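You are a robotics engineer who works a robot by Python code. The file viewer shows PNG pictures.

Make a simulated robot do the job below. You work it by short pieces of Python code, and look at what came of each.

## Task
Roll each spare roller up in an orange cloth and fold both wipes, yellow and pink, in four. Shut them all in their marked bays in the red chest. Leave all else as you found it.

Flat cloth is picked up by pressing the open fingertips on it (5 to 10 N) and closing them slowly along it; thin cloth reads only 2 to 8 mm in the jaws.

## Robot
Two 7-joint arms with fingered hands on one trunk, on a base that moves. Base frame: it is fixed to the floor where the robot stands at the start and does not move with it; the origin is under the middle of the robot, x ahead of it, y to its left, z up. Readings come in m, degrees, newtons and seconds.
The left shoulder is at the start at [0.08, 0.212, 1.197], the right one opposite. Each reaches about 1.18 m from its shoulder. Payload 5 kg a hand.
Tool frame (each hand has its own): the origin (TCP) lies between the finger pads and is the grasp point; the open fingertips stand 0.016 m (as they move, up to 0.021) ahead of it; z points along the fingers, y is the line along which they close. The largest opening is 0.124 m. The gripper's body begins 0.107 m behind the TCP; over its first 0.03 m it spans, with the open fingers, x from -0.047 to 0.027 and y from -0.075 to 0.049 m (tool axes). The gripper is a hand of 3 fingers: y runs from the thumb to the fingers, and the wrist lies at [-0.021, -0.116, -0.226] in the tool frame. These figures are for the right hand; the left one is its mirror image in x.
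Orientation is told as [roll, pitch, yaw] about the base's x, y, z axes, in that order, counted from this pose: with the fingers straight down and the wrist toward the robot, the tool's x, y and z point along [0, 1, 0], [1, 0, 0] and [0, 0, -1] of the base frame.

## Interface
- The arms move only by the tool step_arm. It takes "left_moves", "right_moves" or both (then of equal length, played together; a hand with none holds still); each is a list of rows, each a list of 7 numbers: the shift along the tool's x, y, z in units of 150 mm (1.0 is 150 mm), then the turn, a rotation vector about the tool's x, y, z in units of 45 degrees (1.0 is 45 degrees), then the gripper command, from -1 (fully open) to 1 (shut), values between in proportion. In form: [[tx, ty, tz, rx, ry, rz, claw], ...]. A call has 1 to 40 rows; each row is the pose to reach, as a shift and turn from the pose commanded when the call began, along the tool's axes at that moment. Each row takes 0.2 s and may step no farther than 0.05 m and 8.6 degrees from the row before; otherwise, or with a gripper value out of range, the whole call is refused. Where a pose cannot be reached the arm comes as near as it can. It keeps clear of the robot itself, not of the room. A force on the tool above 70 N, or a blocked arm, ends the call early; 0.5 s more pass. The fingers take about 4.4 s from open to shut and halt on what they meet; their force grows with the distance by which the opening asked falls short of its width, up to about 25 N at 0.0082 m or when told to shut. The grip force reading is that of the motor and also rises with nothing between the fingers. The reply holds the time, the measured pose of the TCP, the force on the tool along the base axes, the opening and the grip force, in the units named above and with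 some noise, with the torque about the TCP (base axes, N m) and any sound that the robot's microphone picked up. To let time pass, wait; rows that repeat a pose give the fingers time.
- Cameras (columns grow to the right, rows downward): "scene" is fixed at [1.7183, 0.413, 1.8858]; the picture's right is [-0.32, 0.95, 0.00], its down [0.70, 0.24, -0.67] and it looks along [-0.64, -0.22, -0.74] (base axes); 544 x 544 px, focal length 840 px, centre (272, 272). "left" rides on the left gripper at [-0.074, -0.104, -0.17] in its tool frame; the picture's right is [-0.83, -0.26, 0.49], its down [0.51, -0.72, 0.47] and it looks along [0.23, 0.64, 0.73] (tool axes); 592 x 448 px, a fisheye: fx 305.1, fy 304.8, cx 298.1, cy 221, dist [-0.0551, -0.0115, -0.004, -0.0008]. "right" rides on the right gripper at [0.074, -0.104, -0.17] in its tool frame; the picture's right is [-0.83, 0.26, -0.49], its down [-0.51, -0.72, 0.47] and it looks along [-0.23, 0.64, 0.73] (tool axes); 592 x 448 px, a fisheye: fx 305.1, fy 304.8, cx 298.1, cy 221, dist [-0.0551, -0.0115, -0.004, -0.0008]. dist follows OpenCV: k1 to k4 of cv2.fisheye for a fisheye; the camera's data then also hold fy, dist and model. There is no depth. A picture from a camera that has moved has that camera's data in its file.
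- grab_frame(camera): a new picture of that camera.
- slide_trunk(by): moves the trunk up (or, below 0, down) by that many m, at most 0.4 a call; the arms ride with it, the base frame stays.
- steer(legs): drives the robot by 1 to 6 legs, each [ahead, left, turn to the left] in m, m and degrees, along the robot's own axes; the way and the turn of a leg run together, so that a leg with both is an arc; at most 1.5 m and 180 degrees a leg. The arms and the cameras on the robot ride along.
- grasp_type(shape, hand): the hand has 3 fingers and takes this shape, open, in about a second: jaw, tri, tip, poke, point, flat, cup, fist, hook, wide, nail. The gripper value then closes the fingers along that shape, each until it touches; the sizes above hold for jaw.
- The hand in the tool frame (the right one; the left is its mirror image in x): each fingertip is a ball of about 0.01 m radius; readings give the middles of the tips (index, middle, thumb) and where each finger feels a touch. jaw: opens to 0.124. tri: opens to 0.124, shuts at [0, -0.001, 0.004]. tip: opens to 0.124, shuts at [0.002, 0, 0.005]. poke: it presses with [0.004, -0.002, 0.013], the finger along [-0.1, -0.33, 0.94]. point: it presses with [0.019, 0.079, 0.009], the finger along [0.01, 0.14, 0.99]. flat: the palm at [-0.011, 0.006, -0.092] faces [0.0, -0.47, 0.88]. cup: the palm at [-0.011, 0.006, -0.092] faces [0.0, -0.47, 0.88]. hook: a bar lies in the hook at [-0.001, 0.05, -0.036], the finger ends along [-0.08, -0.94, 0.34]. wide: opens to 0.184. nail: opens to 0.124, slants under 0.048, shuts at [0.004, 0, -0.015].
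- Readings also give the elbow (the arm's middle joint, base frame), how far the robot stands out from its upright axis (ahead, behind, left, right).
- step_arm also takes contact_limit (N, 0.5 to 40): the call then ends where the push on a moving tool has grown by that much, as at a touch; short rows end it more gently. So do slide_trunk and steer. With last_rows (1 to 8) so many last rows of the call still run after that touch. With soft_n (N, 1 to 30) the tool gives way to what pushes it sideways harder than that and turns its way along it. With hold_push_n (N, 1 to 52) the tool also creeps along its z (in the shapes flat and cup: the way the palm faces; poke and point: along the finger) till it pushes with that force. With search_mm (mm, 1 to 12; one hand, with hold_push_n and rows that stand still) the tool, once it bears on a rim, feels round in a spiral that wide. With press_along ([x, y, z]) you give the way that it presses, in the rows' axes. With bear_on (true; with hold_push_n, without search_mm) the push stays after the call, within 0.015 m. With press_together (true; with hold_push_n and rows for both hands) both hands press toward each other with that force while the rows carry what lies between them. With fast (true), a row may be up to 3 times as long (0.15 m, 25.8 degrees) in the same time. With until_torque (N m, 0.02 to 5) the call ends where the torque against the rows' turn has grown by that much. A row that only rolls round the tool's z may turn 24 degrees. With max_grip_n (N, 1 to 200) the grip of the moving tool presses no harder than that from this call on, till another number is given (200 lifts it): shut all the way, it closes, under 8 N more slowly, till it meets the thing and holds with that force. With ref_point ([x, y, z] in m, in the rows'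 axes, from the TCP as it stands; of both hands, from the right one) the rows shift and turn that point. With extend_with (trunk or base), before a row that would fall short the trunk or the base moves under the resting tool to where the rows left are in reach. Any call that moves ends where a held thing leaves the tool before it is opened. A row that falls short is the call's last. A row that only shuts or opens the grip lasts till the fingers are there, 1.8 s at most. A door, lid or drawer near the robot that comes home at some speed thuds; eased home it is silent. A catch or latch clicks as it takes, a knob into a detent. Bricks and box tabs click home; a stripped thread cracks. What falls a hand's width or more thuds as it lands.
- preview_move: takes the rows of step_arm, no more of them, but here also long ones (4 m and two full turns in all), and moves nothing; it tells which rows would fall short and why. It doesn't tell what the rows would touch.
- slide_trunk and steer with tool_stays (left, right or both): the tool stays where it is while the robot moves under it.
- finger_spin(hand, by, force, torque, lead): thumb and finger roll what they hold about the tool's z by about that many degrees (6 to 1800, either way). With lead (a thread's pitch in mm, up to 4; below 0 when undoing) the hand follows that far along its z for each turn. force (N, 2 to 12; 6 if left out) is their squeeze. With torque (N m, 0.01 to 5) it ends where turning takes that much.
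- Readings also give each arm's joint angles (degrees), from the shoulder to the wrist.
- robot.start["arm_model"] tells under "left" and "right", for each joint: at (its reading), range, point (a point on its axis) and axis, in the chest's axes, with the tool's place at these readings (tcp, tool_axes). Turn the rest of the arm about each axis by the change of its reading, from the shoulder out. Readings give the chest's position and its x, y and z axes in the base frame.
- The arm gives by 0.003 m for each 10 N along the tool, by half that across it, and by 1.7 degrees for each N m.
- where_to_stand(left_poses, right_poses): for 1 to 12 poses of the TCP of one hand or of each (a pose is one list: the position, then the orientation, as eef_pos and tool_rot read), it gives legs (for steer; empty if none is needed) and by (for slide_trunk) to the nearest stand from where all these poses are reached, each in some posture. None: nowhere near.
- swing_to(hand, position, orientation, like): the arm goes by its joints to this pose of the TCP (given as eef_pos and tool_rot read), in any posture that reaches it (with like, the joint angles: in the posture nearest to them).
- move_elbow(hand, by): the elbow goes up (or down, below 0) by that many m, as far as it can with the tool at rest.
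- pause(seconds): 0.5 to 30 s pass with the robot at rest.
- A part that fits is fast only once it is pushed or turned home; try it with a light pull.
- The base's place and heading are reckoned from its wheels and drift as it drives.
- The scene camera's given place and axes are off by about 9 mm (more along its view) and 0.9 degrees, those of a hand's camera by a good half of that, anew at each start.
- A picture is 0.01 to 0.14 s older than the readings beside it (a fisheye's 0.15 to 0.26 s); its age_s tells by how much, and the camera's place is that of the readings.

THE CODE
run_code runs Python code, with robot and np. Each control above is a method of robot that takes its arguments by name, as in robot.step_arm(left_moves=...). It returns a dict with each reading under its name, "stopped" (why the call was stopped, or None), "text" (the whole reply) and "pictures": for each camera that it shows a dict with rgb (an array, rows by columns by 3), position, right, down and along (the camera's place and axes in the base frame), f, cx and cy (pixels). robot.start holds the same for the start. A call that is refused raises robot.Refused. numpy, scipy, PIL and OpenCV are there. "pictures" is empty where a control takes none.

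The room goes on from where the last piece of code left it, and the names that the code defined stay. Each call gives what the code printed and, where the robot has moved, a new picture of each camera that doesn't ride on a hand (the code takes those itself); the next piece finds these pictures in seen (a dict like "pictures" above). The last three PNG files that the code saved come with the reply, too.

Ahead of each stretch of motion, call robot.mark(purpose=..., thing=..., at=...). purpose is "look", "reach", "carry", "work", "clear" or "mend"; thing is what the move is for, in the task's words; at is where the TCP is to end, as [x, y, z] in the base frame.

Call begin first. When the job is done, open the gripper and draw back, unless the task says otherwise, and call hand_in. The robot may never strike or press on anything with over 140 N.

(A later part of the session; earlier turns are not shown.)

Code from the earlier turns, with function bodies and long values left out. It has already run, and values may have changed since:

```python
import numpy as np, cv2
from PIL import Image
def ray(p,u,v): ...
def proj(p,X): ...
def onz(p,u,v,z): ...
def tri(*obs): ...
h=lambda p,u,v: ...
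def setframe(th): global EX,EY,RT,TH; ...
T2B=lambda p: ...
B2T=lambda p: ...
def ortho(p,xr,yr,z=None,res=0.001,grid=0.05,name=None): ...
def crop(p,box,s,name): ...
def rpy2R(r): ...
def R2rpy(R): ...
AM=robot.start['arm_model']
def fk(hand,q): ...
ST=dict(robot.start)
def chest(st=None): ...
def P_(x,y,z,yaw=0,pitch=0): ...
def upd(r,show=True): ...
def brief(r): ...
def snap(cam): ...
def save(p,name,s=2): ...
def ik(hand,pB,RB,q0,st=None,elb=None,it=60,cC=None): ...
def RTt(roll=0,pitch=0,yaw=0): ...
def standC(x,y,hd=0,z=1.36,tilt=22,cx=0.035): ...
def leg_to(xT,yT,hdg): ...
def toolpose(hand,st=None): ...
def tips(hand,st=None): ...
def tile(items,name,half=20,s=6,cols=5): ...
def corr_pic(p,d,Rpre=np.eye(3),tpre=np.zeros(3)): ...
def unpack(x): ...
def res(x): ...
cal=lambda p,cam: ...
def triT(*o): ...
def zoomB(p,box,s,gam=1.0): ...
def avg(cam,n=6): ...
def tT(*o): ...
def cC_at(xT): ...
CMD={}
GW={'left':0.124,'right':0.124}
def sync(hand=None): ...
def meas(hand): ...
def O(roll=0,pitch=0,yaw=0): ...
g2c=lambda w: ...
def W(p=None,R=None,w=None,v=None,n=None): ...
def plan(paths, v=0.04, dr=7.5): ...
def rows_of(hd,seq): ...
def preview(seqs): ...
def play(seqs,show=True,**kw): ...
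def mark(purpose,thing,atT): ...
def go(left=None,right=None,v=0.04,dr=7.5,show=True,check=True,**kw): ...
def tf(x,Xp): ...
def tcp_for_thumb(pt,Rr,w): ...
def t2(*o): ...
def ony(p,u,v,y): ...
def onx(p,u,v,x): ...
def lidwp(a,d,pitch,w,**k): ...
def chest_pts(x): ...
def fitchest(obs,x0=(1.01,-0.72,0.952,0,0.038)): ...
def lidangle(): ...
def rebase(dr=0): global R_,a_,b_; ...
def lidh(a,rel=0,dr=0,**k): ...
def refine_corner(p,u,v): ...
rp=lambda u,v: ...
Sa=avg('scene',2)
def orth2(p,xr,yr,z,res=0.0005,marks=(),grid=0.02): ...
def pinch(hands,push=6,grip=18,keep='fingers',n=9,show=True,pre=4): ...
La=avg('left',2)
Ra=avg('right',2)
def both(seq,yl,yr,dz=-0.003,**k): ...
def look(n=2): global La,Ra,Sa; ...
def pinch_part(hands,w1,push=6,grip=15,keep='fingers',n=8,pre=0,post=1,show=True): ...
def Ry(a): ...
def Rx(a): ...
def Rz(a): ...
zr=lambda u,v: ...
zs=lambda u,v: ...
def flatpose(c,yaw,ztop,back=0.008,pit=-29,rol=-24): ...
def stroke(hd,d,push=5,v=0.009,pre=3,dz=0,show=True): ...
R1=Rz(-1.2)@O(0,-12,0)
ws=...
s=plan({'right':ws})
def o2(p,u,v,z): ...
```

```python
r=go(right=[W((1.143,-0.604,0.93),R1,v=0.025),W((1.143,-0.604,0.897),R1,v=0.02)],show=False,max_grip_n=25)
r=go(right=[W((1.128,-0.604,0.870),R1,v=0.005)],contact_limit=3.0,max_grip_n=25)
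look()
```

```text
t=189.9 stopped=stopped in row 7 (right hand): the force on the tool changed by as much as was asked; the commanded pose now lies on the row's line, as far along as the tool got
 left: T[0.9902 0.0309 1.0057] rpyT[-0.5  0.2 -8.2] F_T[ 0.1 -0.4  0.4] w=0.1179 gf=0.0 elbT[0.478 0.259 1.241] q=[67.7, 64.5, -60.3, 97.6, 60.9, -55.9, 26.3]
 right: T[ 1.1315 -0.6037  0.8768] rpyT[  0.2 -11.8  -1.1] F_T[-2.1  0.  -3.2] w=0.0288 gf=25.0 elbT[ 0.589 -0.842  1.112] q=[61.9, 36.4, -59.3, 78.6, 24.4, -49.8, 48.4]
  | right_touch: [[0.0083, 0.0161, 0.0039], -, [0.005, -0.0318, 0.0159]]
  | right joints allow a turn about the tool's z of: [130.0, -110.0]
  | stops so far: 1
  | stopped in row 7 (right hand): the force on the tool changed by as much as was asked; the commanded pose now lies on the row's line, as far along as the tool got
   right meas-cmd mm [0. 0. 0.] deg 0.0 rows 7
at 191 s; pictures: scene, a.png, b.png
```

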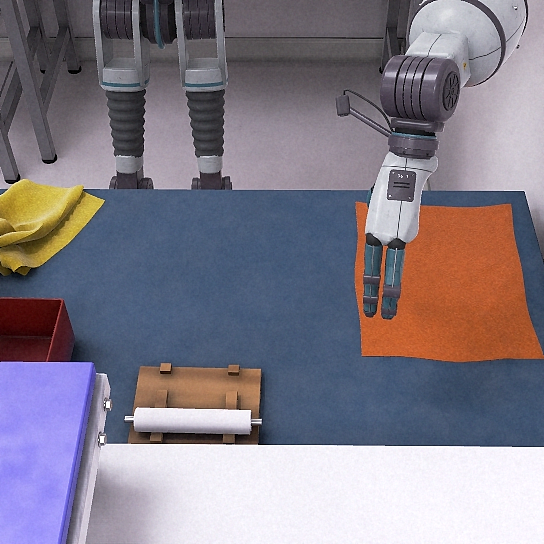

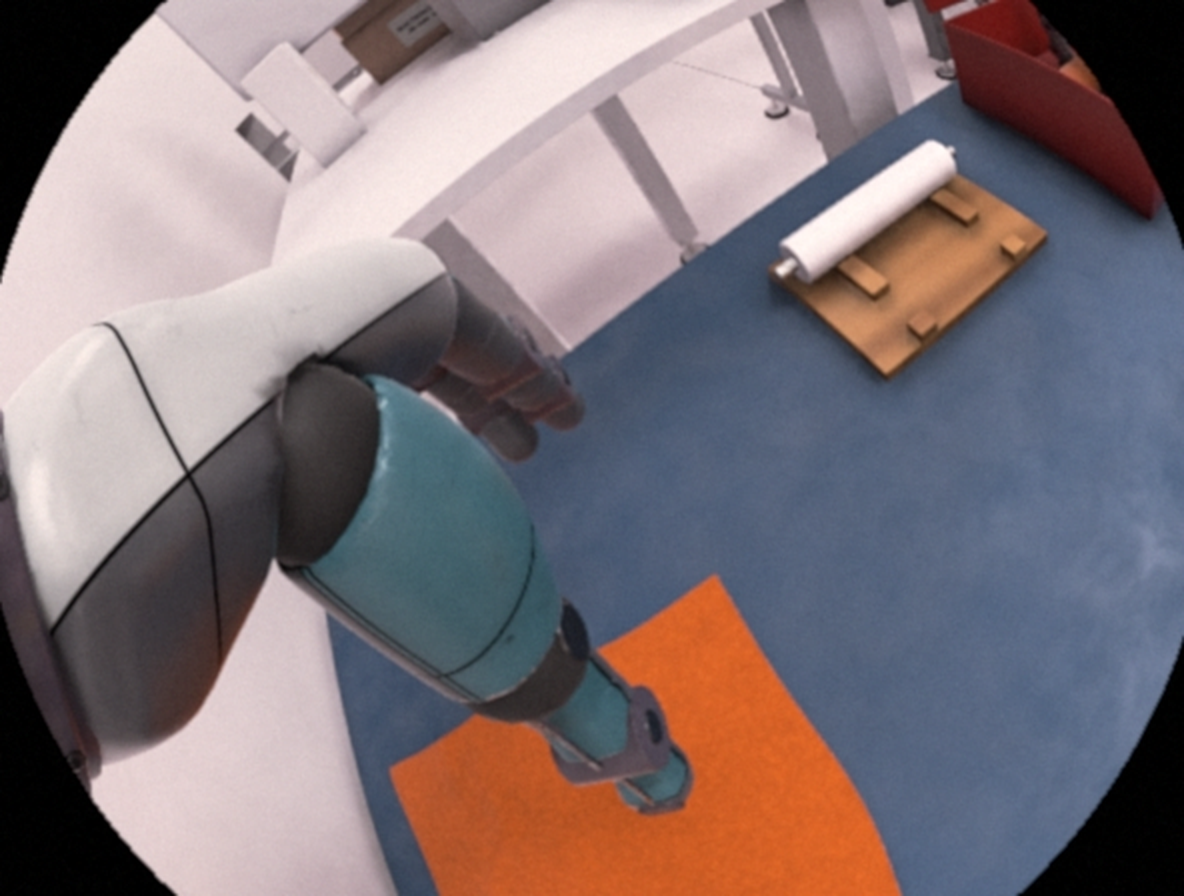

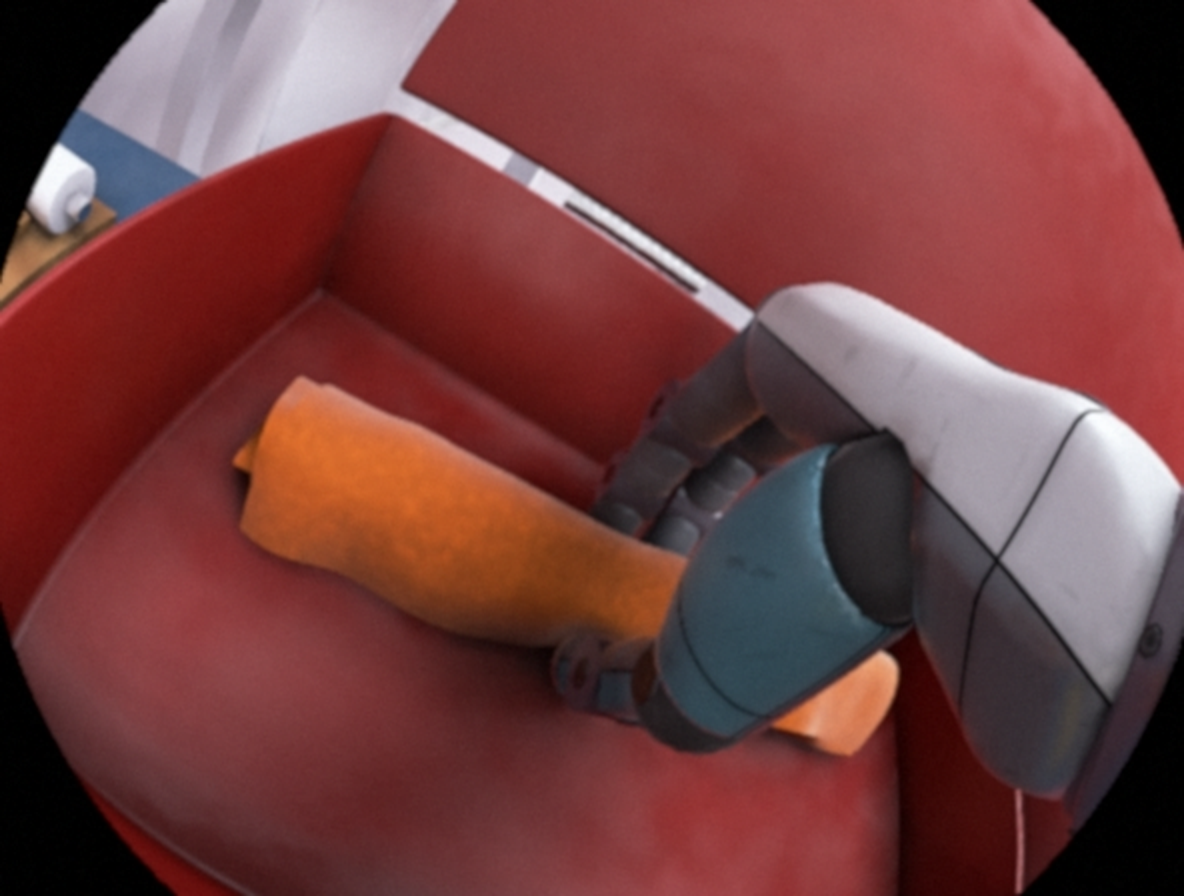

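```python
R2=Rz(-1.2)@O(0,-2,0)
r=go(right=[W((1.130,-0.604,0.8735),R2,n=3)],max_grip_n=25,show=False)
print(B2T(ST['right_ft_force']))
mark('clear','first roller in its orange cloth',(1.11,-0.604,0.99))
GW['right']=0.024
r=go(right=[W((1.130,-0.604,0.8745),R2,w=0.052,n=6),W((1.130,-0.604,0.925),R2,w=0.056,v=0.017),W((1.11,-0.604,0.99),R2,w=0.062)])
look()
```

```text
[ 0.6611  0.1138 -2.2   ]
t=198.9 stopped=None
 left: T[0.9904 0.031  1.0057] rpyT[-0.5  0.2 -8.2] F_T[ 0.  -0.2  0.4] w=0.1179 gf=0.1 elbT[0.478 0.259 1.241] q=[67.8, 64.5, -60.3, 97.6, 60.9, -55.9, 26.4]
 right: T[ 1.1107 -0.6033  0.9895] rpyT[-0.1 -2.4 -1.2] F_T[ 0.4  0.1 -0.3] w=0.0606 gf=0.0 elbT[ 0.613 -0.86   1.171] q=[70.8, 38.8, -58.7, 84.3, 39.7, -66.5, 41.9]
  | right joints allow a turn about the tool's z of: [140.0, -120.0]
  | stops so far: 1
   right meas-cmd mm [ 0.7  0.7 -0.5] deg 0.4 rows 11
at 200 s; pictures: scene, a.png, b.png
```

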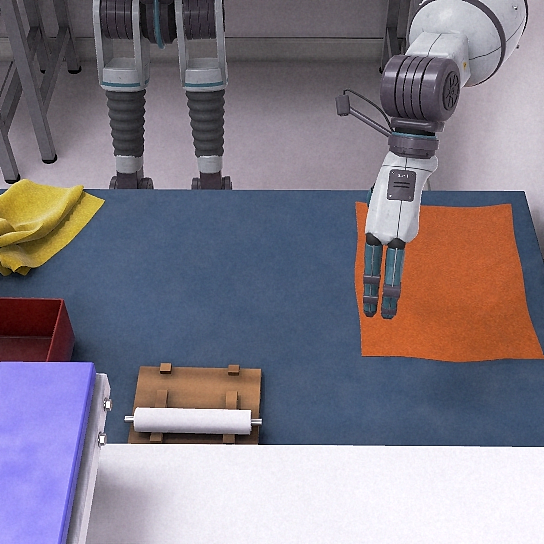

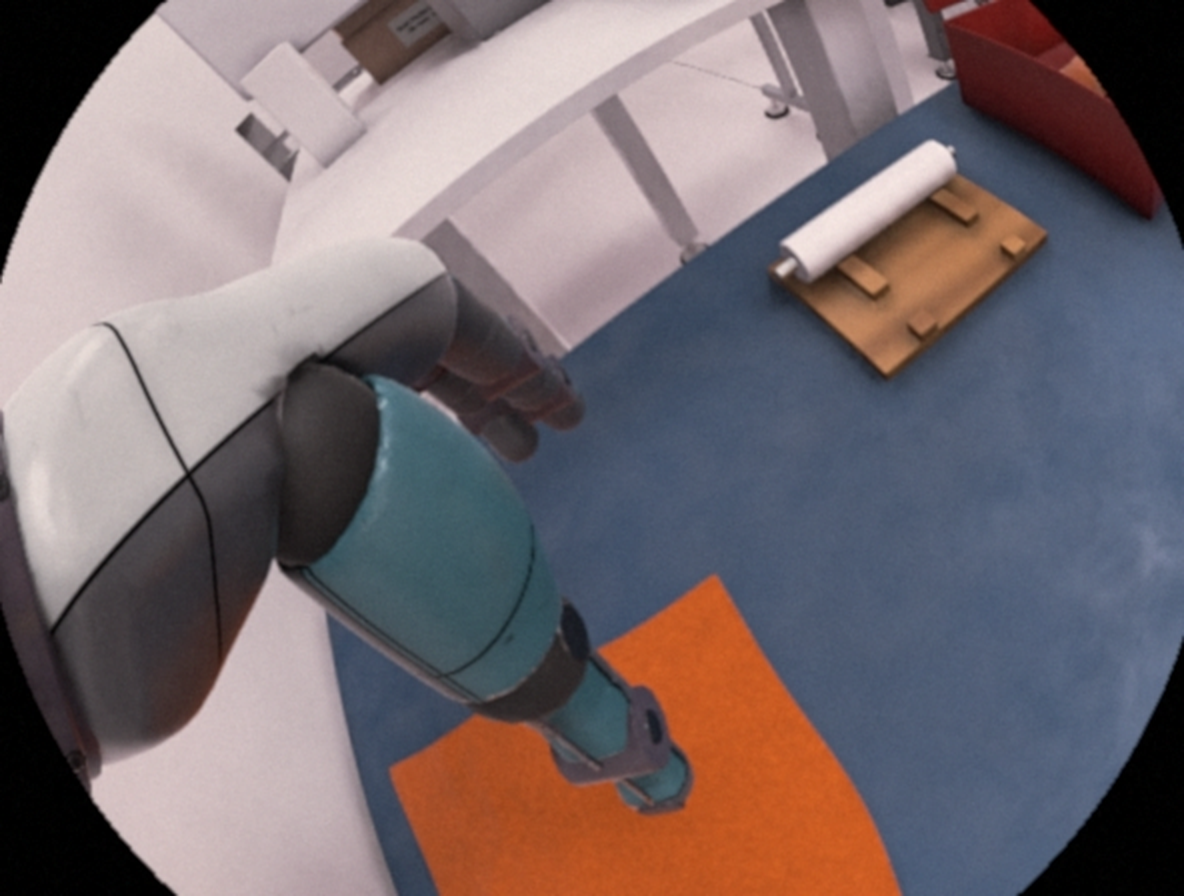

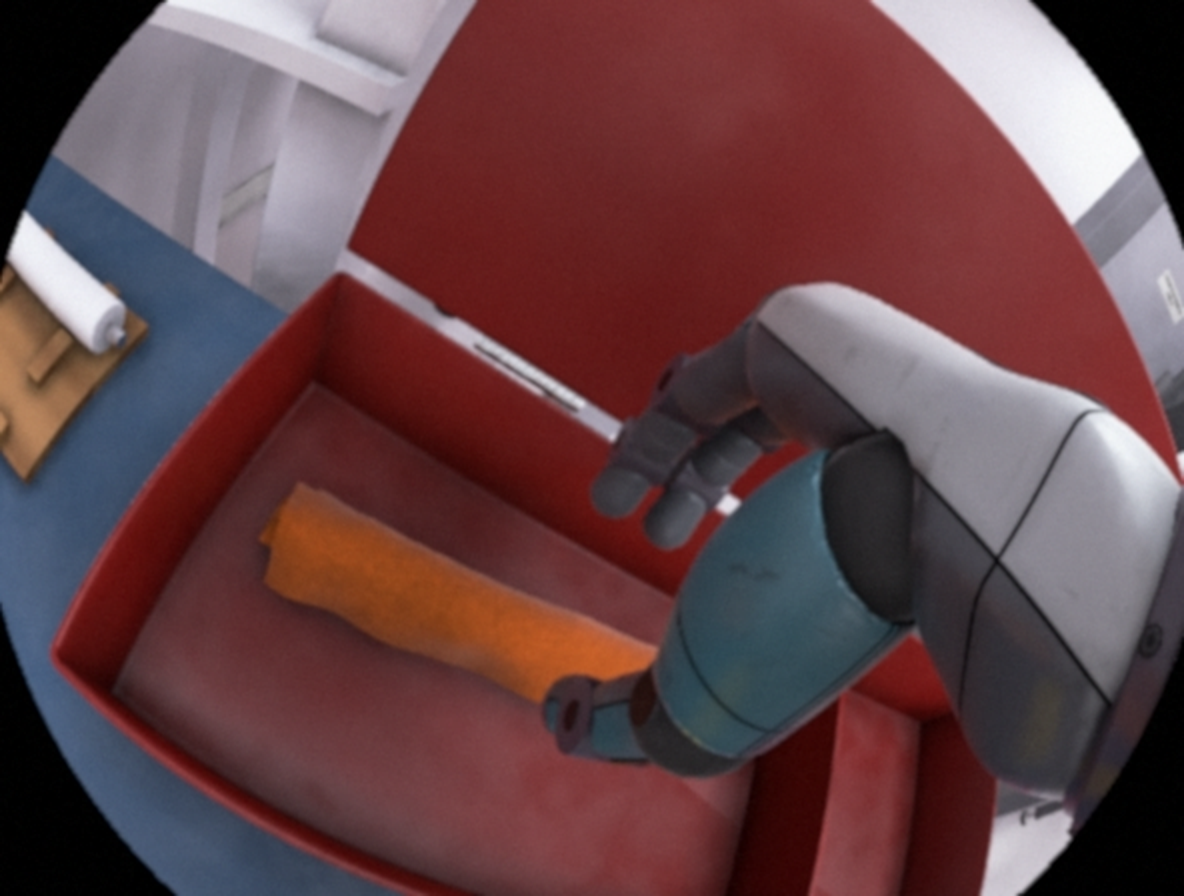

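```python
print(t2((Sa,523,845),(La,780,272)), t2((Sa,250,836),(La,955,150),(Ra,122,338)))
print(robot.start['arm_model']['left'].keys() if isinstance(robot.start['arm_model']['left'],dict) else robot.start['arm_model']['left'])
print(ST['text'])
```

```text
(array([ 1.1627, -0.1369,  0.8821]), [0.0024, 0.0024]) (array([ 1.1547, -0.3303,  0.8787]), [0.0038, 0.0041, 0.0036])
dict_keys(['at', 'range', 'point', 'axis', 'slides', 'tcp', 'tool_axes'])
t: 198.9
left_eef_pos: [0.9392, 0.3159, 1.0057]
left_tool_rot: [-0.5, 0.2, 8.6]
left_ft_force: [0.1, -0.2, 0.4]
left_wrist_torque: [0.03, 0.05, 0.02]
left_grip_width: 0.1179
left_gripper_force: 0.1
left_shape: jaw
left_fingertips: [[-0.0077, 0.0709, 0.0043], [0.0167, 0.0714, 0.0054], [-0.0006, -0.0723, 0.0026]]
left_joint angles: [67.8, 64.5, -60.3, 97.6, 60.9, -55.9, 26.4]
left_elbow: [0.3831, 0.3858, 1.2411]
right_eef_pos: [1.2377, -0.2565, 0.9895]
right_tool_rot: [-0.1, -2.4, 15.6]
right_ft_force: [0.4, 0.2, -0.3]
right_wrist_torque: [-0.01, 0.05, 0.01]
right_grip_width: 0.0606
right_gripper_force: 0.0
right_shape: jaw
right_fingertips: [[0.0084, 0.0406, 0.005], [-0.016, 0.0396, 0.006], [0.0004, -0.0409, 0.0026]]
right_joint angles: [70.8, 38.8, -58.7, 84.3, 39.7, -66.5, 41.9]
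right_elbow: [0.835, -0.646, 1.171]
right joints allow a turn about the tool's z of: [140.0, -120.0]
trunk travel left (down, up): [-0.541, 0.022]
robot x, y, heading: [0.3459, -0.2805, 16.3]
stands out: [0.95, 0.26, 0.72, 0.58]
chest position: [0.3486, -0.2806, 1.3624]
chest axes: [[0.9377, 0.2768, -0.2101], [-0.2831, 0.9591, -0.0001], [0.2015, 0.0596, 0.9777]]
stops so far: 1
at 200 s; pictures: none, as the robot has not moved
```

```python
def elbrange(hand,p,R,q0=None):
    q0=ST[hand+'_joint angles'] if q0 is None else q0
    sg=1 if hand=='left' else -1
    out=[]
    for e in [(0.55,-0.37+sg*0.1,0.8),(0.55,-0.37+sg*0.4,0.85),(0.5,-0.37+sg*0.6,1.0),(0.5,-0.37+sg*0.7,1.2)]:
        q,err,pts,mg=ik(hand,T2B(p),RT@R,q0,elb=T2B(e),it=150)
        out.append(f'elb{np.round(B2T(pts[3]),2)} err{err*1e3:.0f} mg{mg.min():.0f}(j{mg.argmin()+1})')
    print(hand,p,' | '.join(out))
print(AM['left']['range'])
elbrange('left',(1.156,-0.24,0.886),O(0,0,0))
elbrange('left',(0.83,0.153,0.8765),O(0,0,0))
elbrange('left',(0.75,0.25,0.872),O(0,0,0))
elbrange('left',(0.90,0.25,0.887),O(0,22,0))
elbrange('left',(0.90,0.25,0.887),O(0,10,0))
for yaw in (0,15,30):
    elbrange('right',(0.75,0.06,0.868),Rz(yaw)@O(0,0,0))
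    elbrange('right',(0.90,0.06,0.887),Rz(yaw)@O(0,22,0))
    elbrange('right',(0.90,0.06,0.887),Rz(yaw)@O(0,10,0))
p0,Rf,dd=flatpose((0.87,0.157),0,0.888)
elbrange('left',p0,Rf);elbrange('left',p0+dd*0.17,Rf);elbrange('left',p0+dd*0.27,Rf)
```

```text
[[-66.0, 170.0], [-23.0, 147.0], [-147.0, 147.0], [2.0, 144.0], [-164.0, 164.0], [-115.0, 115.0], [-172.0, 172.0]]
left (1.156, -0.24, 0.886) elb[ 0.61 -0.23  1.02] err0 mg14(j2) | elb[ 0.62 -0.08  1.04] err0 mg34(j2) | elb[ 0.65 -0.    1.11] err0 mg45(j2) | elb[0.68 0.03 1.19] err0 mg51(j2)
left (0.83, 0.153, 0.8765) elb[ 0.52 -0.19  0.95] err0 mg16(j2) | elb[ 0.41 -0.08  0.9 ] err0 mg24(j6) | elb[0.28 0.18 1.01] err0 mg37(j4) | elb[0.34 0.31 1.29] err0 mg37(j4)
left (0.75, 0.25, 0.872) elb[0.15 0.12 0.99] err496 mg0(j1) | elb[0.15 0.12 0.99] err327 mg0(j1) | elb[0.25 0.32 1.32] err0 mg5(j3) | elb[0.29 0.32 1.37] err0 mg39(j4)
left (0.9, 0.25, 0.887) elb[ 0.61 -0.06  1.03] err0 mg16(j6) | elb[0.54 0.02 1.  ] err0 mg14(j6) | elb[0.46 0.17 1.05] err0 mg25(j6) | elb[0.44 0.27 1.23] err0 mg50(j6)
left (0.9, 0.25, 0.887) elb[ 0.59 -0.08  1.  ] err0 mg20(j6) | elb[0.51 0.   0.97] err0 mg21(j6) | elb[0.41 0.17 1.03] err0 mg35(j6) | elb[0.4  0.29 1.24] err0 mg61(j4)
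right (0.75, 0.06, 0.868) elb[ 0.51 -0.37  1.  ] err0 mg1(j2) | elb[ 0.55 -0.39  1.02] err0 mg3(j2) | elb[ 0.58 -0.4   1.04] err0 mg5(j2) | elb[ 0.63 -0.4   1.1 ] err0 mg5(j2)
right (0.9, 0.06, 0.887) elb[ 0.62 -0.37  1.1 ] err193 mg0(j2) | elb[ 0.64 -0.37  1.14] err125 mg0(j2) | elb[ 0.65 -0.37  1.16] err91 mg0(j2) | elb[ 0.67 -0.36  1.2 ] err68 mg0(j2)
right (0.9, 0.06, 0.887) elb[ 0.59 -0.37  1.07] err141 mg0(j2) | elb[ 0.62 -0.37  1.1 ] err58 mg0(j2) | elb[ 0.64 -0.37  1.13] err14 mg0(j2) | elb[ 0.66 -0.37  1.18] err0 mg1(j2)
right (0.75, 0.06, 0.868) elb[ 0.51 -0.4   0.98] err0 mg4(j2) | elb[ 0.56 -0.42  1.01] err0 mg7(j2) | elb[ 0.59 -0.43  1.04] err0 mg8(j2) | elb[ 0.64 -0.43  1.1 ] err0 mg9(j2)
right (0.9, 0.06, 0.887) elb[ 0.62 -0.37  1.1 ] err189 mg0(j2) | elb[ 0.64 -0.37  1.14] err120 mg0(j2) | elb[ 0.65 -0.37  1.17] err85 mg0(j2) | elb[ 0.67 -0.36  1.2 ] err61 mg0(j2)
right (0.9, 0.06, 0.887) elb[ 0.58 -0.37  1.06] err110 mg0(j2) | elb[ 0.61 -0.37  1.1 ] err14 mg0(j2) | elb[ 0.64 -0.38  1.13] err0 mg2(j2) | elb[ 0.67 -0.39  1.17] err0 mg3(j2)
right (0.75, 0.06, 0.868) elb[ 0.51 -0.42  0.98] err0 mg6(j2) | elb[ 0.56 -0.44  1.01] err0 mg10(j2) | elb[ 0.6  -0.45  1.04] err0 mg11(j2) | elb[ 0.65 -0.46  1.1 ] err0 mg12(j2)
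right (0.9, 0.06, 0.887) elb[ 0.62 -0.37  1.11] err190 mg0(j2) | elb[ 0.64 -0.37  1.14] err122 mg0(j2) | elb[ 0.66 -0.37  1.17] err89 mg0(j2) | elb[ 0.67 -0.36  1.2 ] err65 mg0(j2)
right (0.9, 0.06, 0.887) elb[ 0.58 -0.37  1.06] err90 mg0(j2) | elb[ 0.62 -0.37  1.1 ] err0 mg1(j2) | elb[ 0.65 -0.39  1.13] err0 mg3(j2) | elb[ 0.68 -0.4   1.17] err0 mg5(j2)
left [0.7752 0.1089 0.8226] elb[0.16 0.24 1.11] err0 mg38(j4) | elb[0.16 0.24 1.12] err0 mg38(j4) | elb[0.25 0.3  1.23] err0 mg2(j7) | elb[0.32 0.31 1.29] err32 mg0(j7)
left [0.9452 0.1089 0.8226] elb[ 0.51 -0.19  0.94] err0 mg15(j2) | elb[ 0.39 -0.09  0.9 ] err0 mg28(j2) | elb[0.32 0.24 1.1 ] err0 mg55(j4) | elb[0.34 0.26 1.13] err0 mg43(j7)
left [1.0452 0.1089 0.8226] elb[ 0.54 -0.15  0.96] err0 mg21(j2) | elb[0.42 0.22 1.1 ] err0 mg70(j4) | elb[0.43 0.23 1.12] err0 mg70(j4) | elb[0.43 0.23 1.12] err0 mg70(j4)
at 200 s; pictures: none, as the robot has not moved
```

```python
mark('reach','second orange cloth',(0.860,0.042,0.872))
upd(robot.move_elbow(hand='left',by=-0.19));sync('left')
r=go(left=[W((0.90,0.04,0.94),O(0,0,0)),W((0.860,0.042,0.878),O(0,0,0),v=0.025)])
look()
Image.fromarray(orth2(Sa,(0.64,1.08),(-0.1,0.34),0.857,res=0.0006,marks=[B2T(t)[:2] for t in tips('left')],grid=0.05)).save('b.png')
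print([np.round(B2T(t),3) for t in tips('left')])
```

```text
t=202.4 stopped=None
 left: T[0.9902 0.0311 1.0063] rpyT[-0.5  0.2 -8.3] F_T[-0.1 -0.3  0.7] w=0.1179 gf=0.1 elbT[0.48  0.152 1.057] q=[40.8, 41.3, -11.0, 97.5, 43.7, -79.8, 6.4]
 right: T[ 1.1099 -0.6032  0.9898] rpyT[-0.1 -2.4 -1.2] F_T[ 0.1 -0.  -0.2] w=0.0606 gf=0.1 elbT[ 0.613 -0.859  1.171] q=[70.7, 38.8, -58.8, 84.2, 39.8, -66.4, 41.8]
  | stops so far: 1
t=204.5 stopped=None
 left: T[0.8592 0.0411 0.8781] rpyT[ 0.   0.1 -0.1] F_T[ 0.1 -0.3  0.4] w=0.1179 gf=0.0 elbT[0.323 0.169 1.011] q=[14.2, 43.3, -3.1, 111.2, 34.4, -70.1, 17.9]
 right: T[ 1.1103 -0.6031  0.9907] rpyT[-0.1 -2.4 -1.2] F_T[ 0.2 -0.1 -0.1] w=0.0606 gf=0.1 elbT[ 0.613 -0.86   1.171] q=[70.7, 38.8, -58.8, 84.2, 39.7, -66.4, 41.8]
  | left joints allow a turn about the tool's z of: [200.0, -230.0]
  | stops so far: 1
   left meas-cmd mm [-0.8 -0.9  0.1] deg 0.1 rows 6
[array([0.93 , 0.033, 0.874]), array([0.931, 0.058, 0.873]), array([0.787, 0.041, 0.876])]
at 206 s; pictures: scene, a.png, b.png
```

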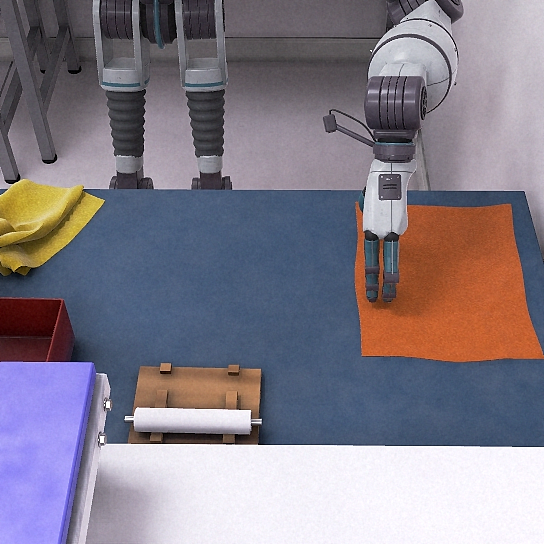

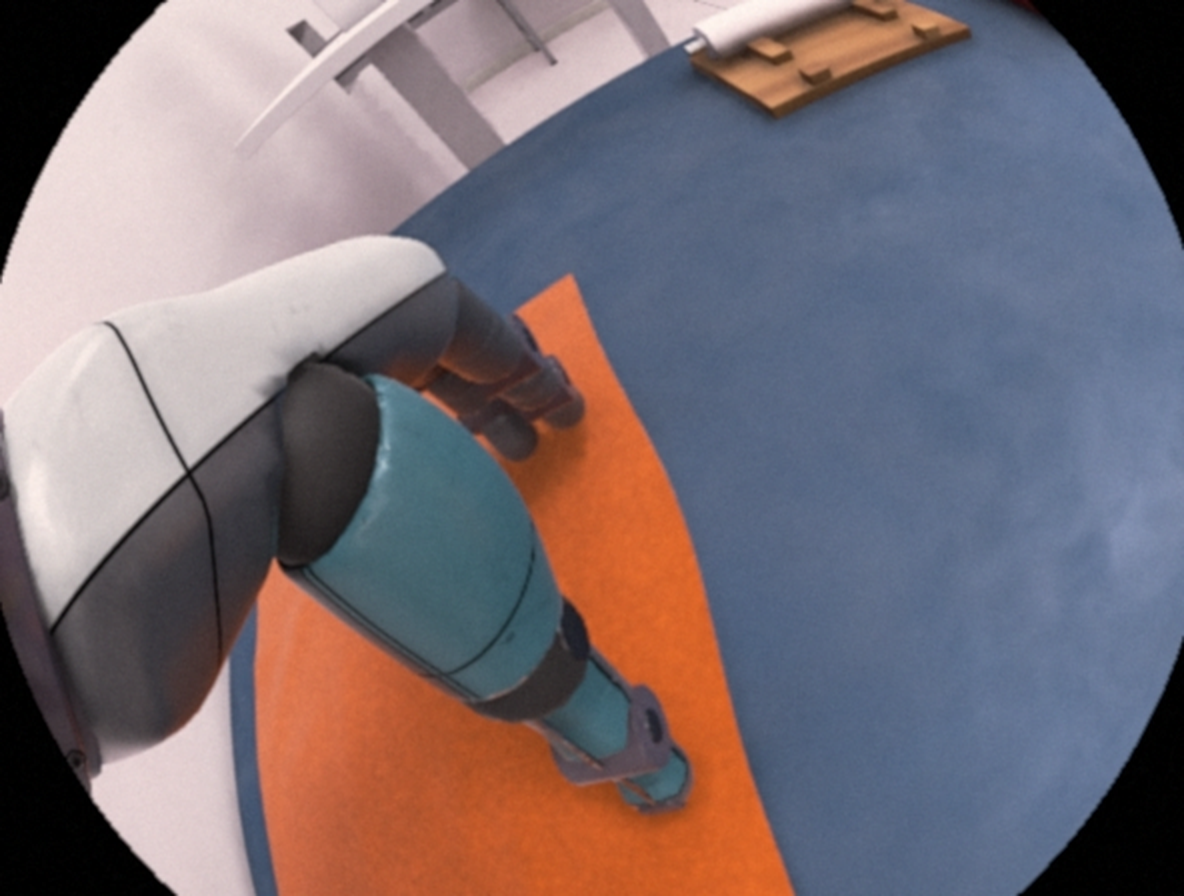

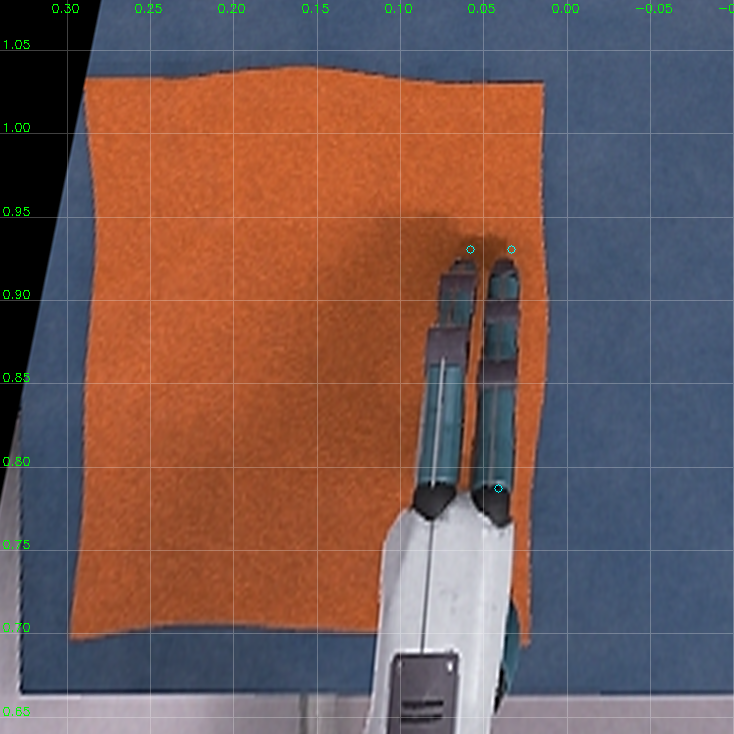

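```python
mark('carry','second orange cloth',(0.85,-0.26,0.87))
Rd=O(0,-1,0);pa=np.array([0.860,0.042,0.872]);pb=np.array([0.850,-0.26,0.872])
fs=np.linspace(0,1,25)[1:];fs=fs*fs*(3-2*fs)
s=[(pa,Rd,0.124)]*4+[(pa+(pb-pa)*f,Rd,0.124) for f in fs]
print(preview({'left':s})[:60])
r=play({'left':s},True,hold_push_n=5)
look()
Image.fromarray(orth2(Sa,(0.64,1.08),(-0.36,0.34),0.857,res=0.0007,grid=0.05)).save('b.png')
```

```text
every row is in reach
left fingertips at the last pose, as n
t=212.1 stopped=None
 left: T[ 0.8504 -0.2595  0.8664] rpyT[ 0.2 -1.  -0.1] F_T[-0.4  0.7  5.6] w=0.1122 gf=0.0 elbT[ 0.393 -0.008  0.919] q=[23.2, 20.2, -26.1, 117.8, 4.3, -85.1, 32.0]
 right: T[ 1.1099 -0.603   0.9904] rpyT[-0.1 -2.4 -1.2] F_T[ 0.2 -0.1 -0.5] w=0.0606 gf=0.0 elbT[ 0.613 -0.859  1.171] q=[70.7, 38.8, -58.8, 84.2, 39.7, -66.4, 41.8]
  | left joints allow a turn about the tool's z of: [240.0, -100.0]
  | stops so far: 1
   left meas-cmd mm [0. 0. 0.] deg 0.0 rows 28
at 213 s; pictures: scene, a.png, b.png
```

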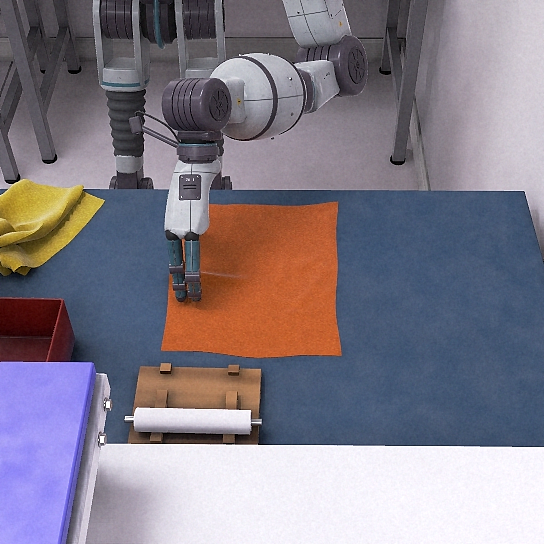

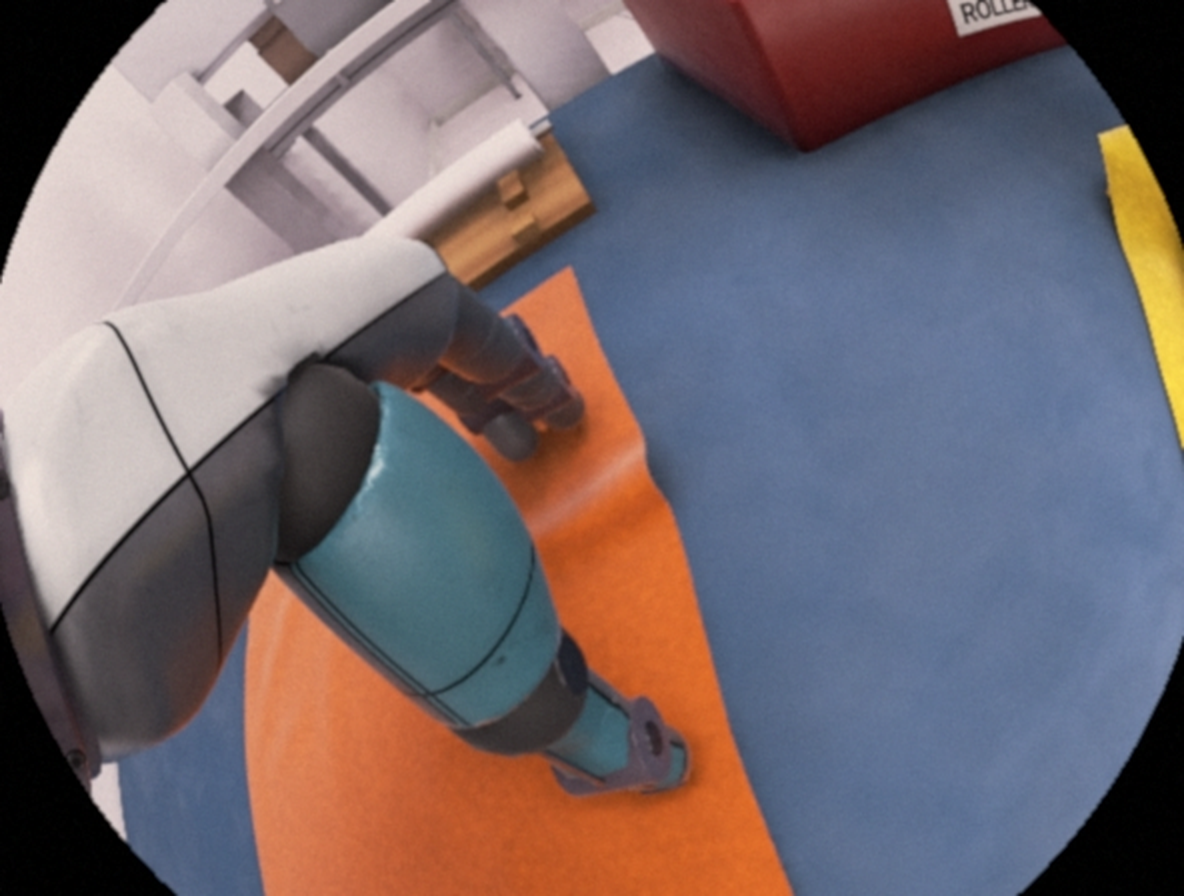

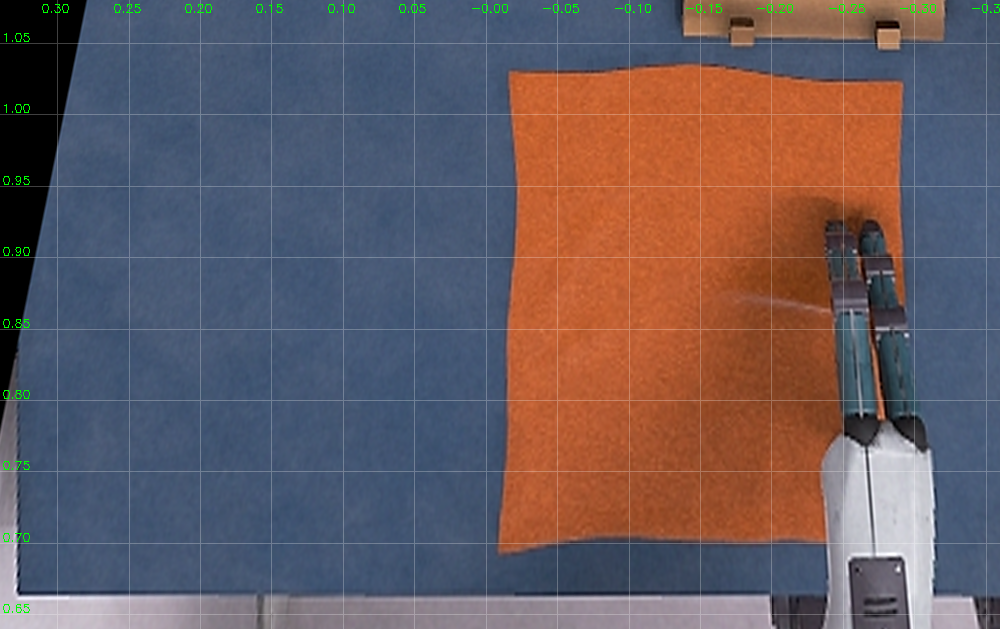

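```python
mark('reach','second spare roller',(1.156,-0.2375,0.886))
Rr2=Rz(-1.8)@O(0,0,0)
r=go(left=[W((0.855,-0.259,0.905),O(0,-1,0),w=0.124,v=0.025),W((1.05,-0.245,0.96),Rr2,w=0.075,v=0.035),W((1.150,-0.2375,0.945),Rr2,w=0.052,v=0.025),W((1.156,-0.2375,0.918),Rr2,w=0.046,v=0.015)])
look()
print([np.round(B2T(t),3) for t in tips('left')])
```

```text
t=216.8 stopped=None
 left: T[ 1.1567 -0.237   0.916 ] rpyT[-0.1  0.1 -1.7] F_T[ 0.1 -0.4  0.8] w=0.0483 gf=4.3 elbT[ 0.633 -0.064  1.056] q=[58.2, 13.7, -29.7, 68.6, 18.3, -70.5, 21.2]
 right: T[ 1.1104 -0.6027  0.9903] rpyT[-0.1 -2.4 -1.2] F_T[ 0.4 -0.  -0.3] w=0.0606 gf=0.0 elbT[ 0.612 -0.86   1.171] q=[70.8, 38.8, -58.7, 84.3, 39.7, -66.5, 41.8]
  | left joints allow a turn about the tool's z of: [80.0, -90.0]
  | stops so far: 1
   left meas-cmd mm [ 0.7  0.5 -2. ] deg 0.2 rows 14
[array([ 1.187, -0.246,  0.911]), array([ 1.189, -0.223,  0.911]), array([ 1.121, -0.236,  0.913])]
at 217 s; pictures: scene, a.png, b.png
```

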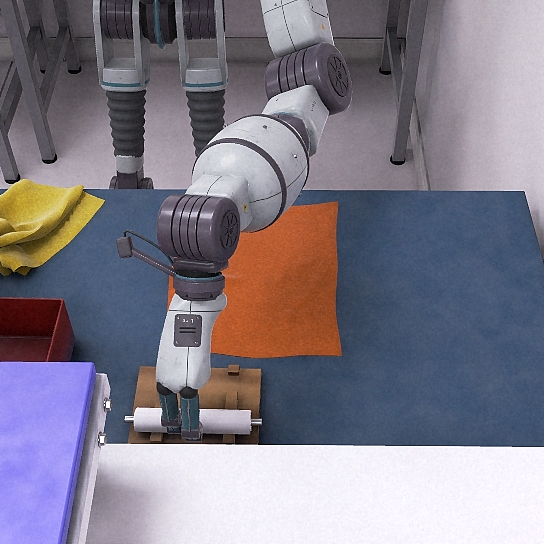

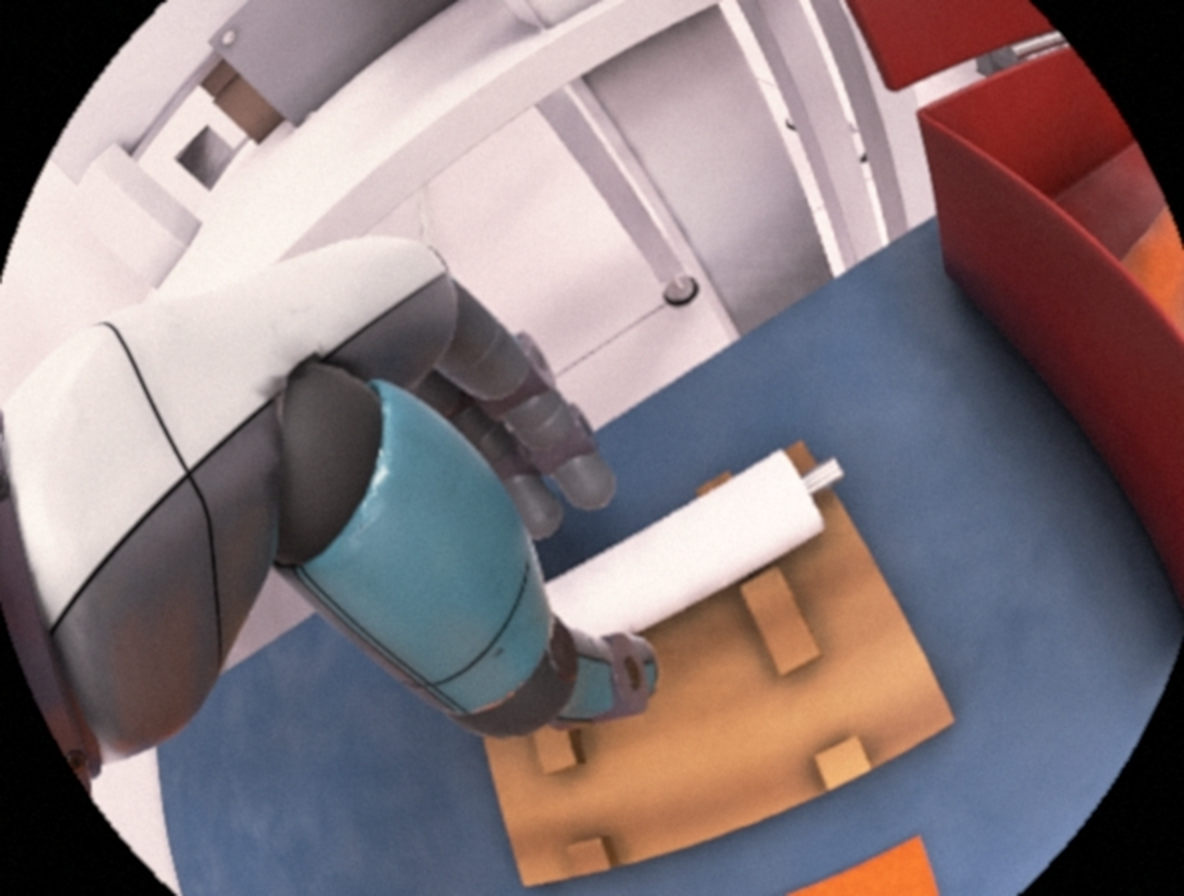

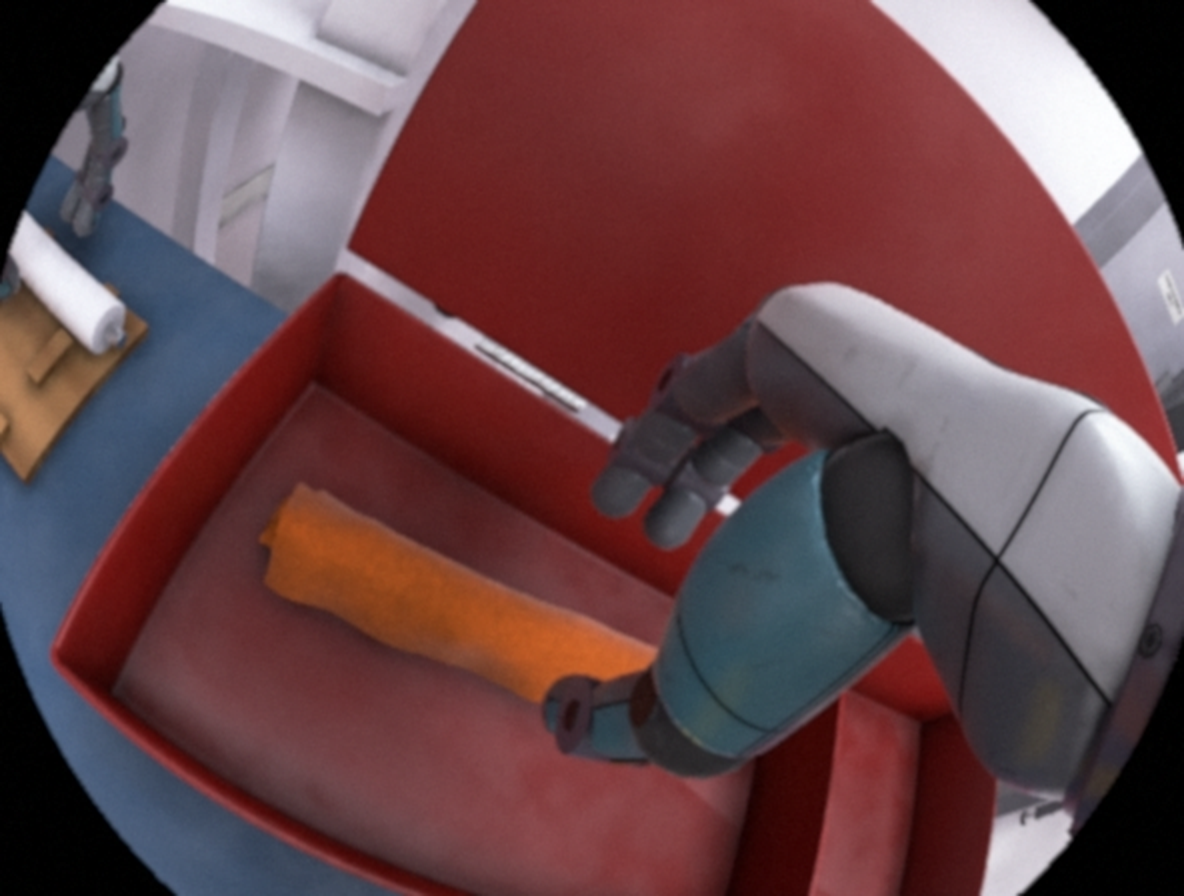

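```python
a=o2(La,838,468,0.882);b=o2(La,590,612,0.882);print(a,b)
xc=float(np.clip(b[0]+0.001,1.153,1.160));print(xc)
r=go(left=[W((xc,-0.2375,0.886),Rr2,w=0.046,v=0.012),W(None,None,w=0.02,n=5),W(None,None,w=0.0,n=2)],max_grip_n=15)
print(ST.get('left_touch'))
```

```text
[ 1.154 -0.327  0.882] [ 1.155 -0.218  0.882]
1.156
t=219.7 stopped=None
 left: T[ 1.1565 -0.2371  0.8836] rpyT[-0.2  0.  -1.7] F_T[ 1.6 -0.1  1.7] w=0.0315 gf=15.0 elbT[ 0.627 -0.068  1.048] q=[57.0, 13.2, -29.9, 66.2, 17.6, -67.2, 21.0]
 right: T[ 1.1101 -0.6031  0.9899] rpyT[-0.1 -2.4 -1.2] F_T[ 0.2 -0.1 -0.4] w=0.0606 gf=0.1 elbT[ 0.612 -0.86   1.171] q=[70.8, 38.8, -58.7, 84.2, 39.7, -66.5, 41.8]
  | left_mean force: [0.98, 0.03, 0.85]
  | left_touch: [[-0.0089, 0.0183, 0.0045], [0.0161, 0.0174, 0.0037], [-0.001, -0.0151, 0.0024]]
  | right_mean force: [0.2, 0.07, -0.43]
  | left joints allow a turn about the tool's z of: [80.0, -90.0]
  | stops so far: 1
   left meas-cmd mm [ 0.5  0.4 -2.4] deg 0.2 rows 10
[[-0.0089, 0.0183, 0.0045], [0.0161, 0.0174, 0.0037], [-0.001, -0.0151, 0.0024]]
at 220 s; pictures: scene
```

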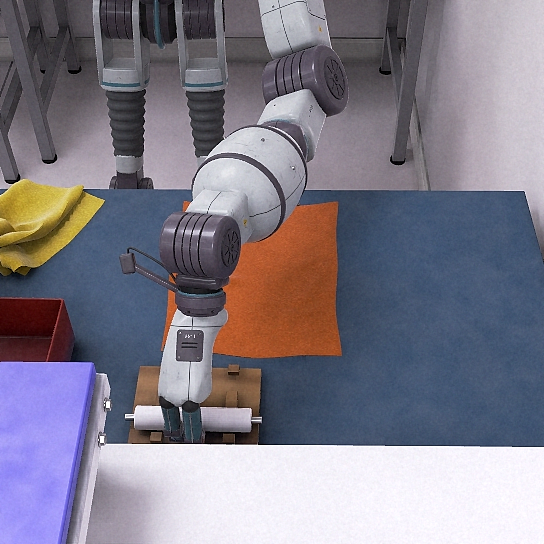

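```python
Sa=avg('scene',2)
print([np.round(B2T(onz(Sa,u,v,0.857)),3) for u,v in [(183,201),(338,202),(341,355),(161,350)]])
sync('left')
mark('carry','second spare roller',(0.832,-0.156,0.874))
Rp=Rz(-1)@O(0,0,0)
r=go(left=[W((1.156,-0.237,0.92),Rr2,v=0.015),W((1.05,-0.21,0.94),Rr2,v=0.035),W((0.86,-0.16,0.92),Rp,v=0.035),W((0.832,-0.156,0.884),Rp,v=0.018)],
     right=[W((1.09,-0.604,1.01),None),W((0.98,-0.59,1.02),None),W((0.82,-0.54,1.0),O(0,0,0)),W((0.80,-0.52,0.99),O(0,0,0),w=0.06)],max_grip_n=15,show=False)
r=go(left=[W((0.832,-0.156,0.872),Rp,v=0.004)],contact_limit=2.5,max_grip_n=15)
look();Ry1=Ra
```

```text
[array([ 0.694, -0.284,  0.857]), array([ 0.695, -0.008,  0.857]), array([ 1.03 , -0.017,  0.857]), array([ 1.022, -0.291,  0.857])]
t=224.7 stopped=stopped in row 3 (left hand): the force on the tool changed by as much as was asked; the commanded pose now lies on the row's line, as far along as the tool got
 left: T[ 0.8317 -0.1567  0.8731] rpyT[ 0.1  0.2 -0.9] F_T[ 0.1 -0.6 -1.1] w=0.0306 gf=14.6 elbT[0.365 0.098 0.963] q=[20.3, 33.9, -21.2, 121.3, 16.9, -80.9, 33.0]
 right: T[ 0.8009 -0.5189  0.9888] rpyT[-0.1  0.  -0.3] F_T[0.1 0.1 0.1] w=0.0603 gf=0.0 elbT[ 0.508 -0.94   1.145] q=[57.5, 51.8, -60.8, 132.1, 30.4, -87.6, 68.0]
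  | left_touch: [[-0.0083, 0.0172, 0.0045], [0.0162, 0.017, 0.0035], [-0.001, -0.0152, 0.0023]]
  | left joints allow a turn about the tool's z of: [230.0, -110.0]
  | stops so far: 1
  | stopped in row 3 (left hand): the force on the tool changed by as much as was asked; the commanded pose now lies on the row's line, as far along as the tool got
   left meas-cmd mm [0. 0. 0.] deg 0.0 rows 3
at 225 s; pictures: scene, a.png, b.png
```

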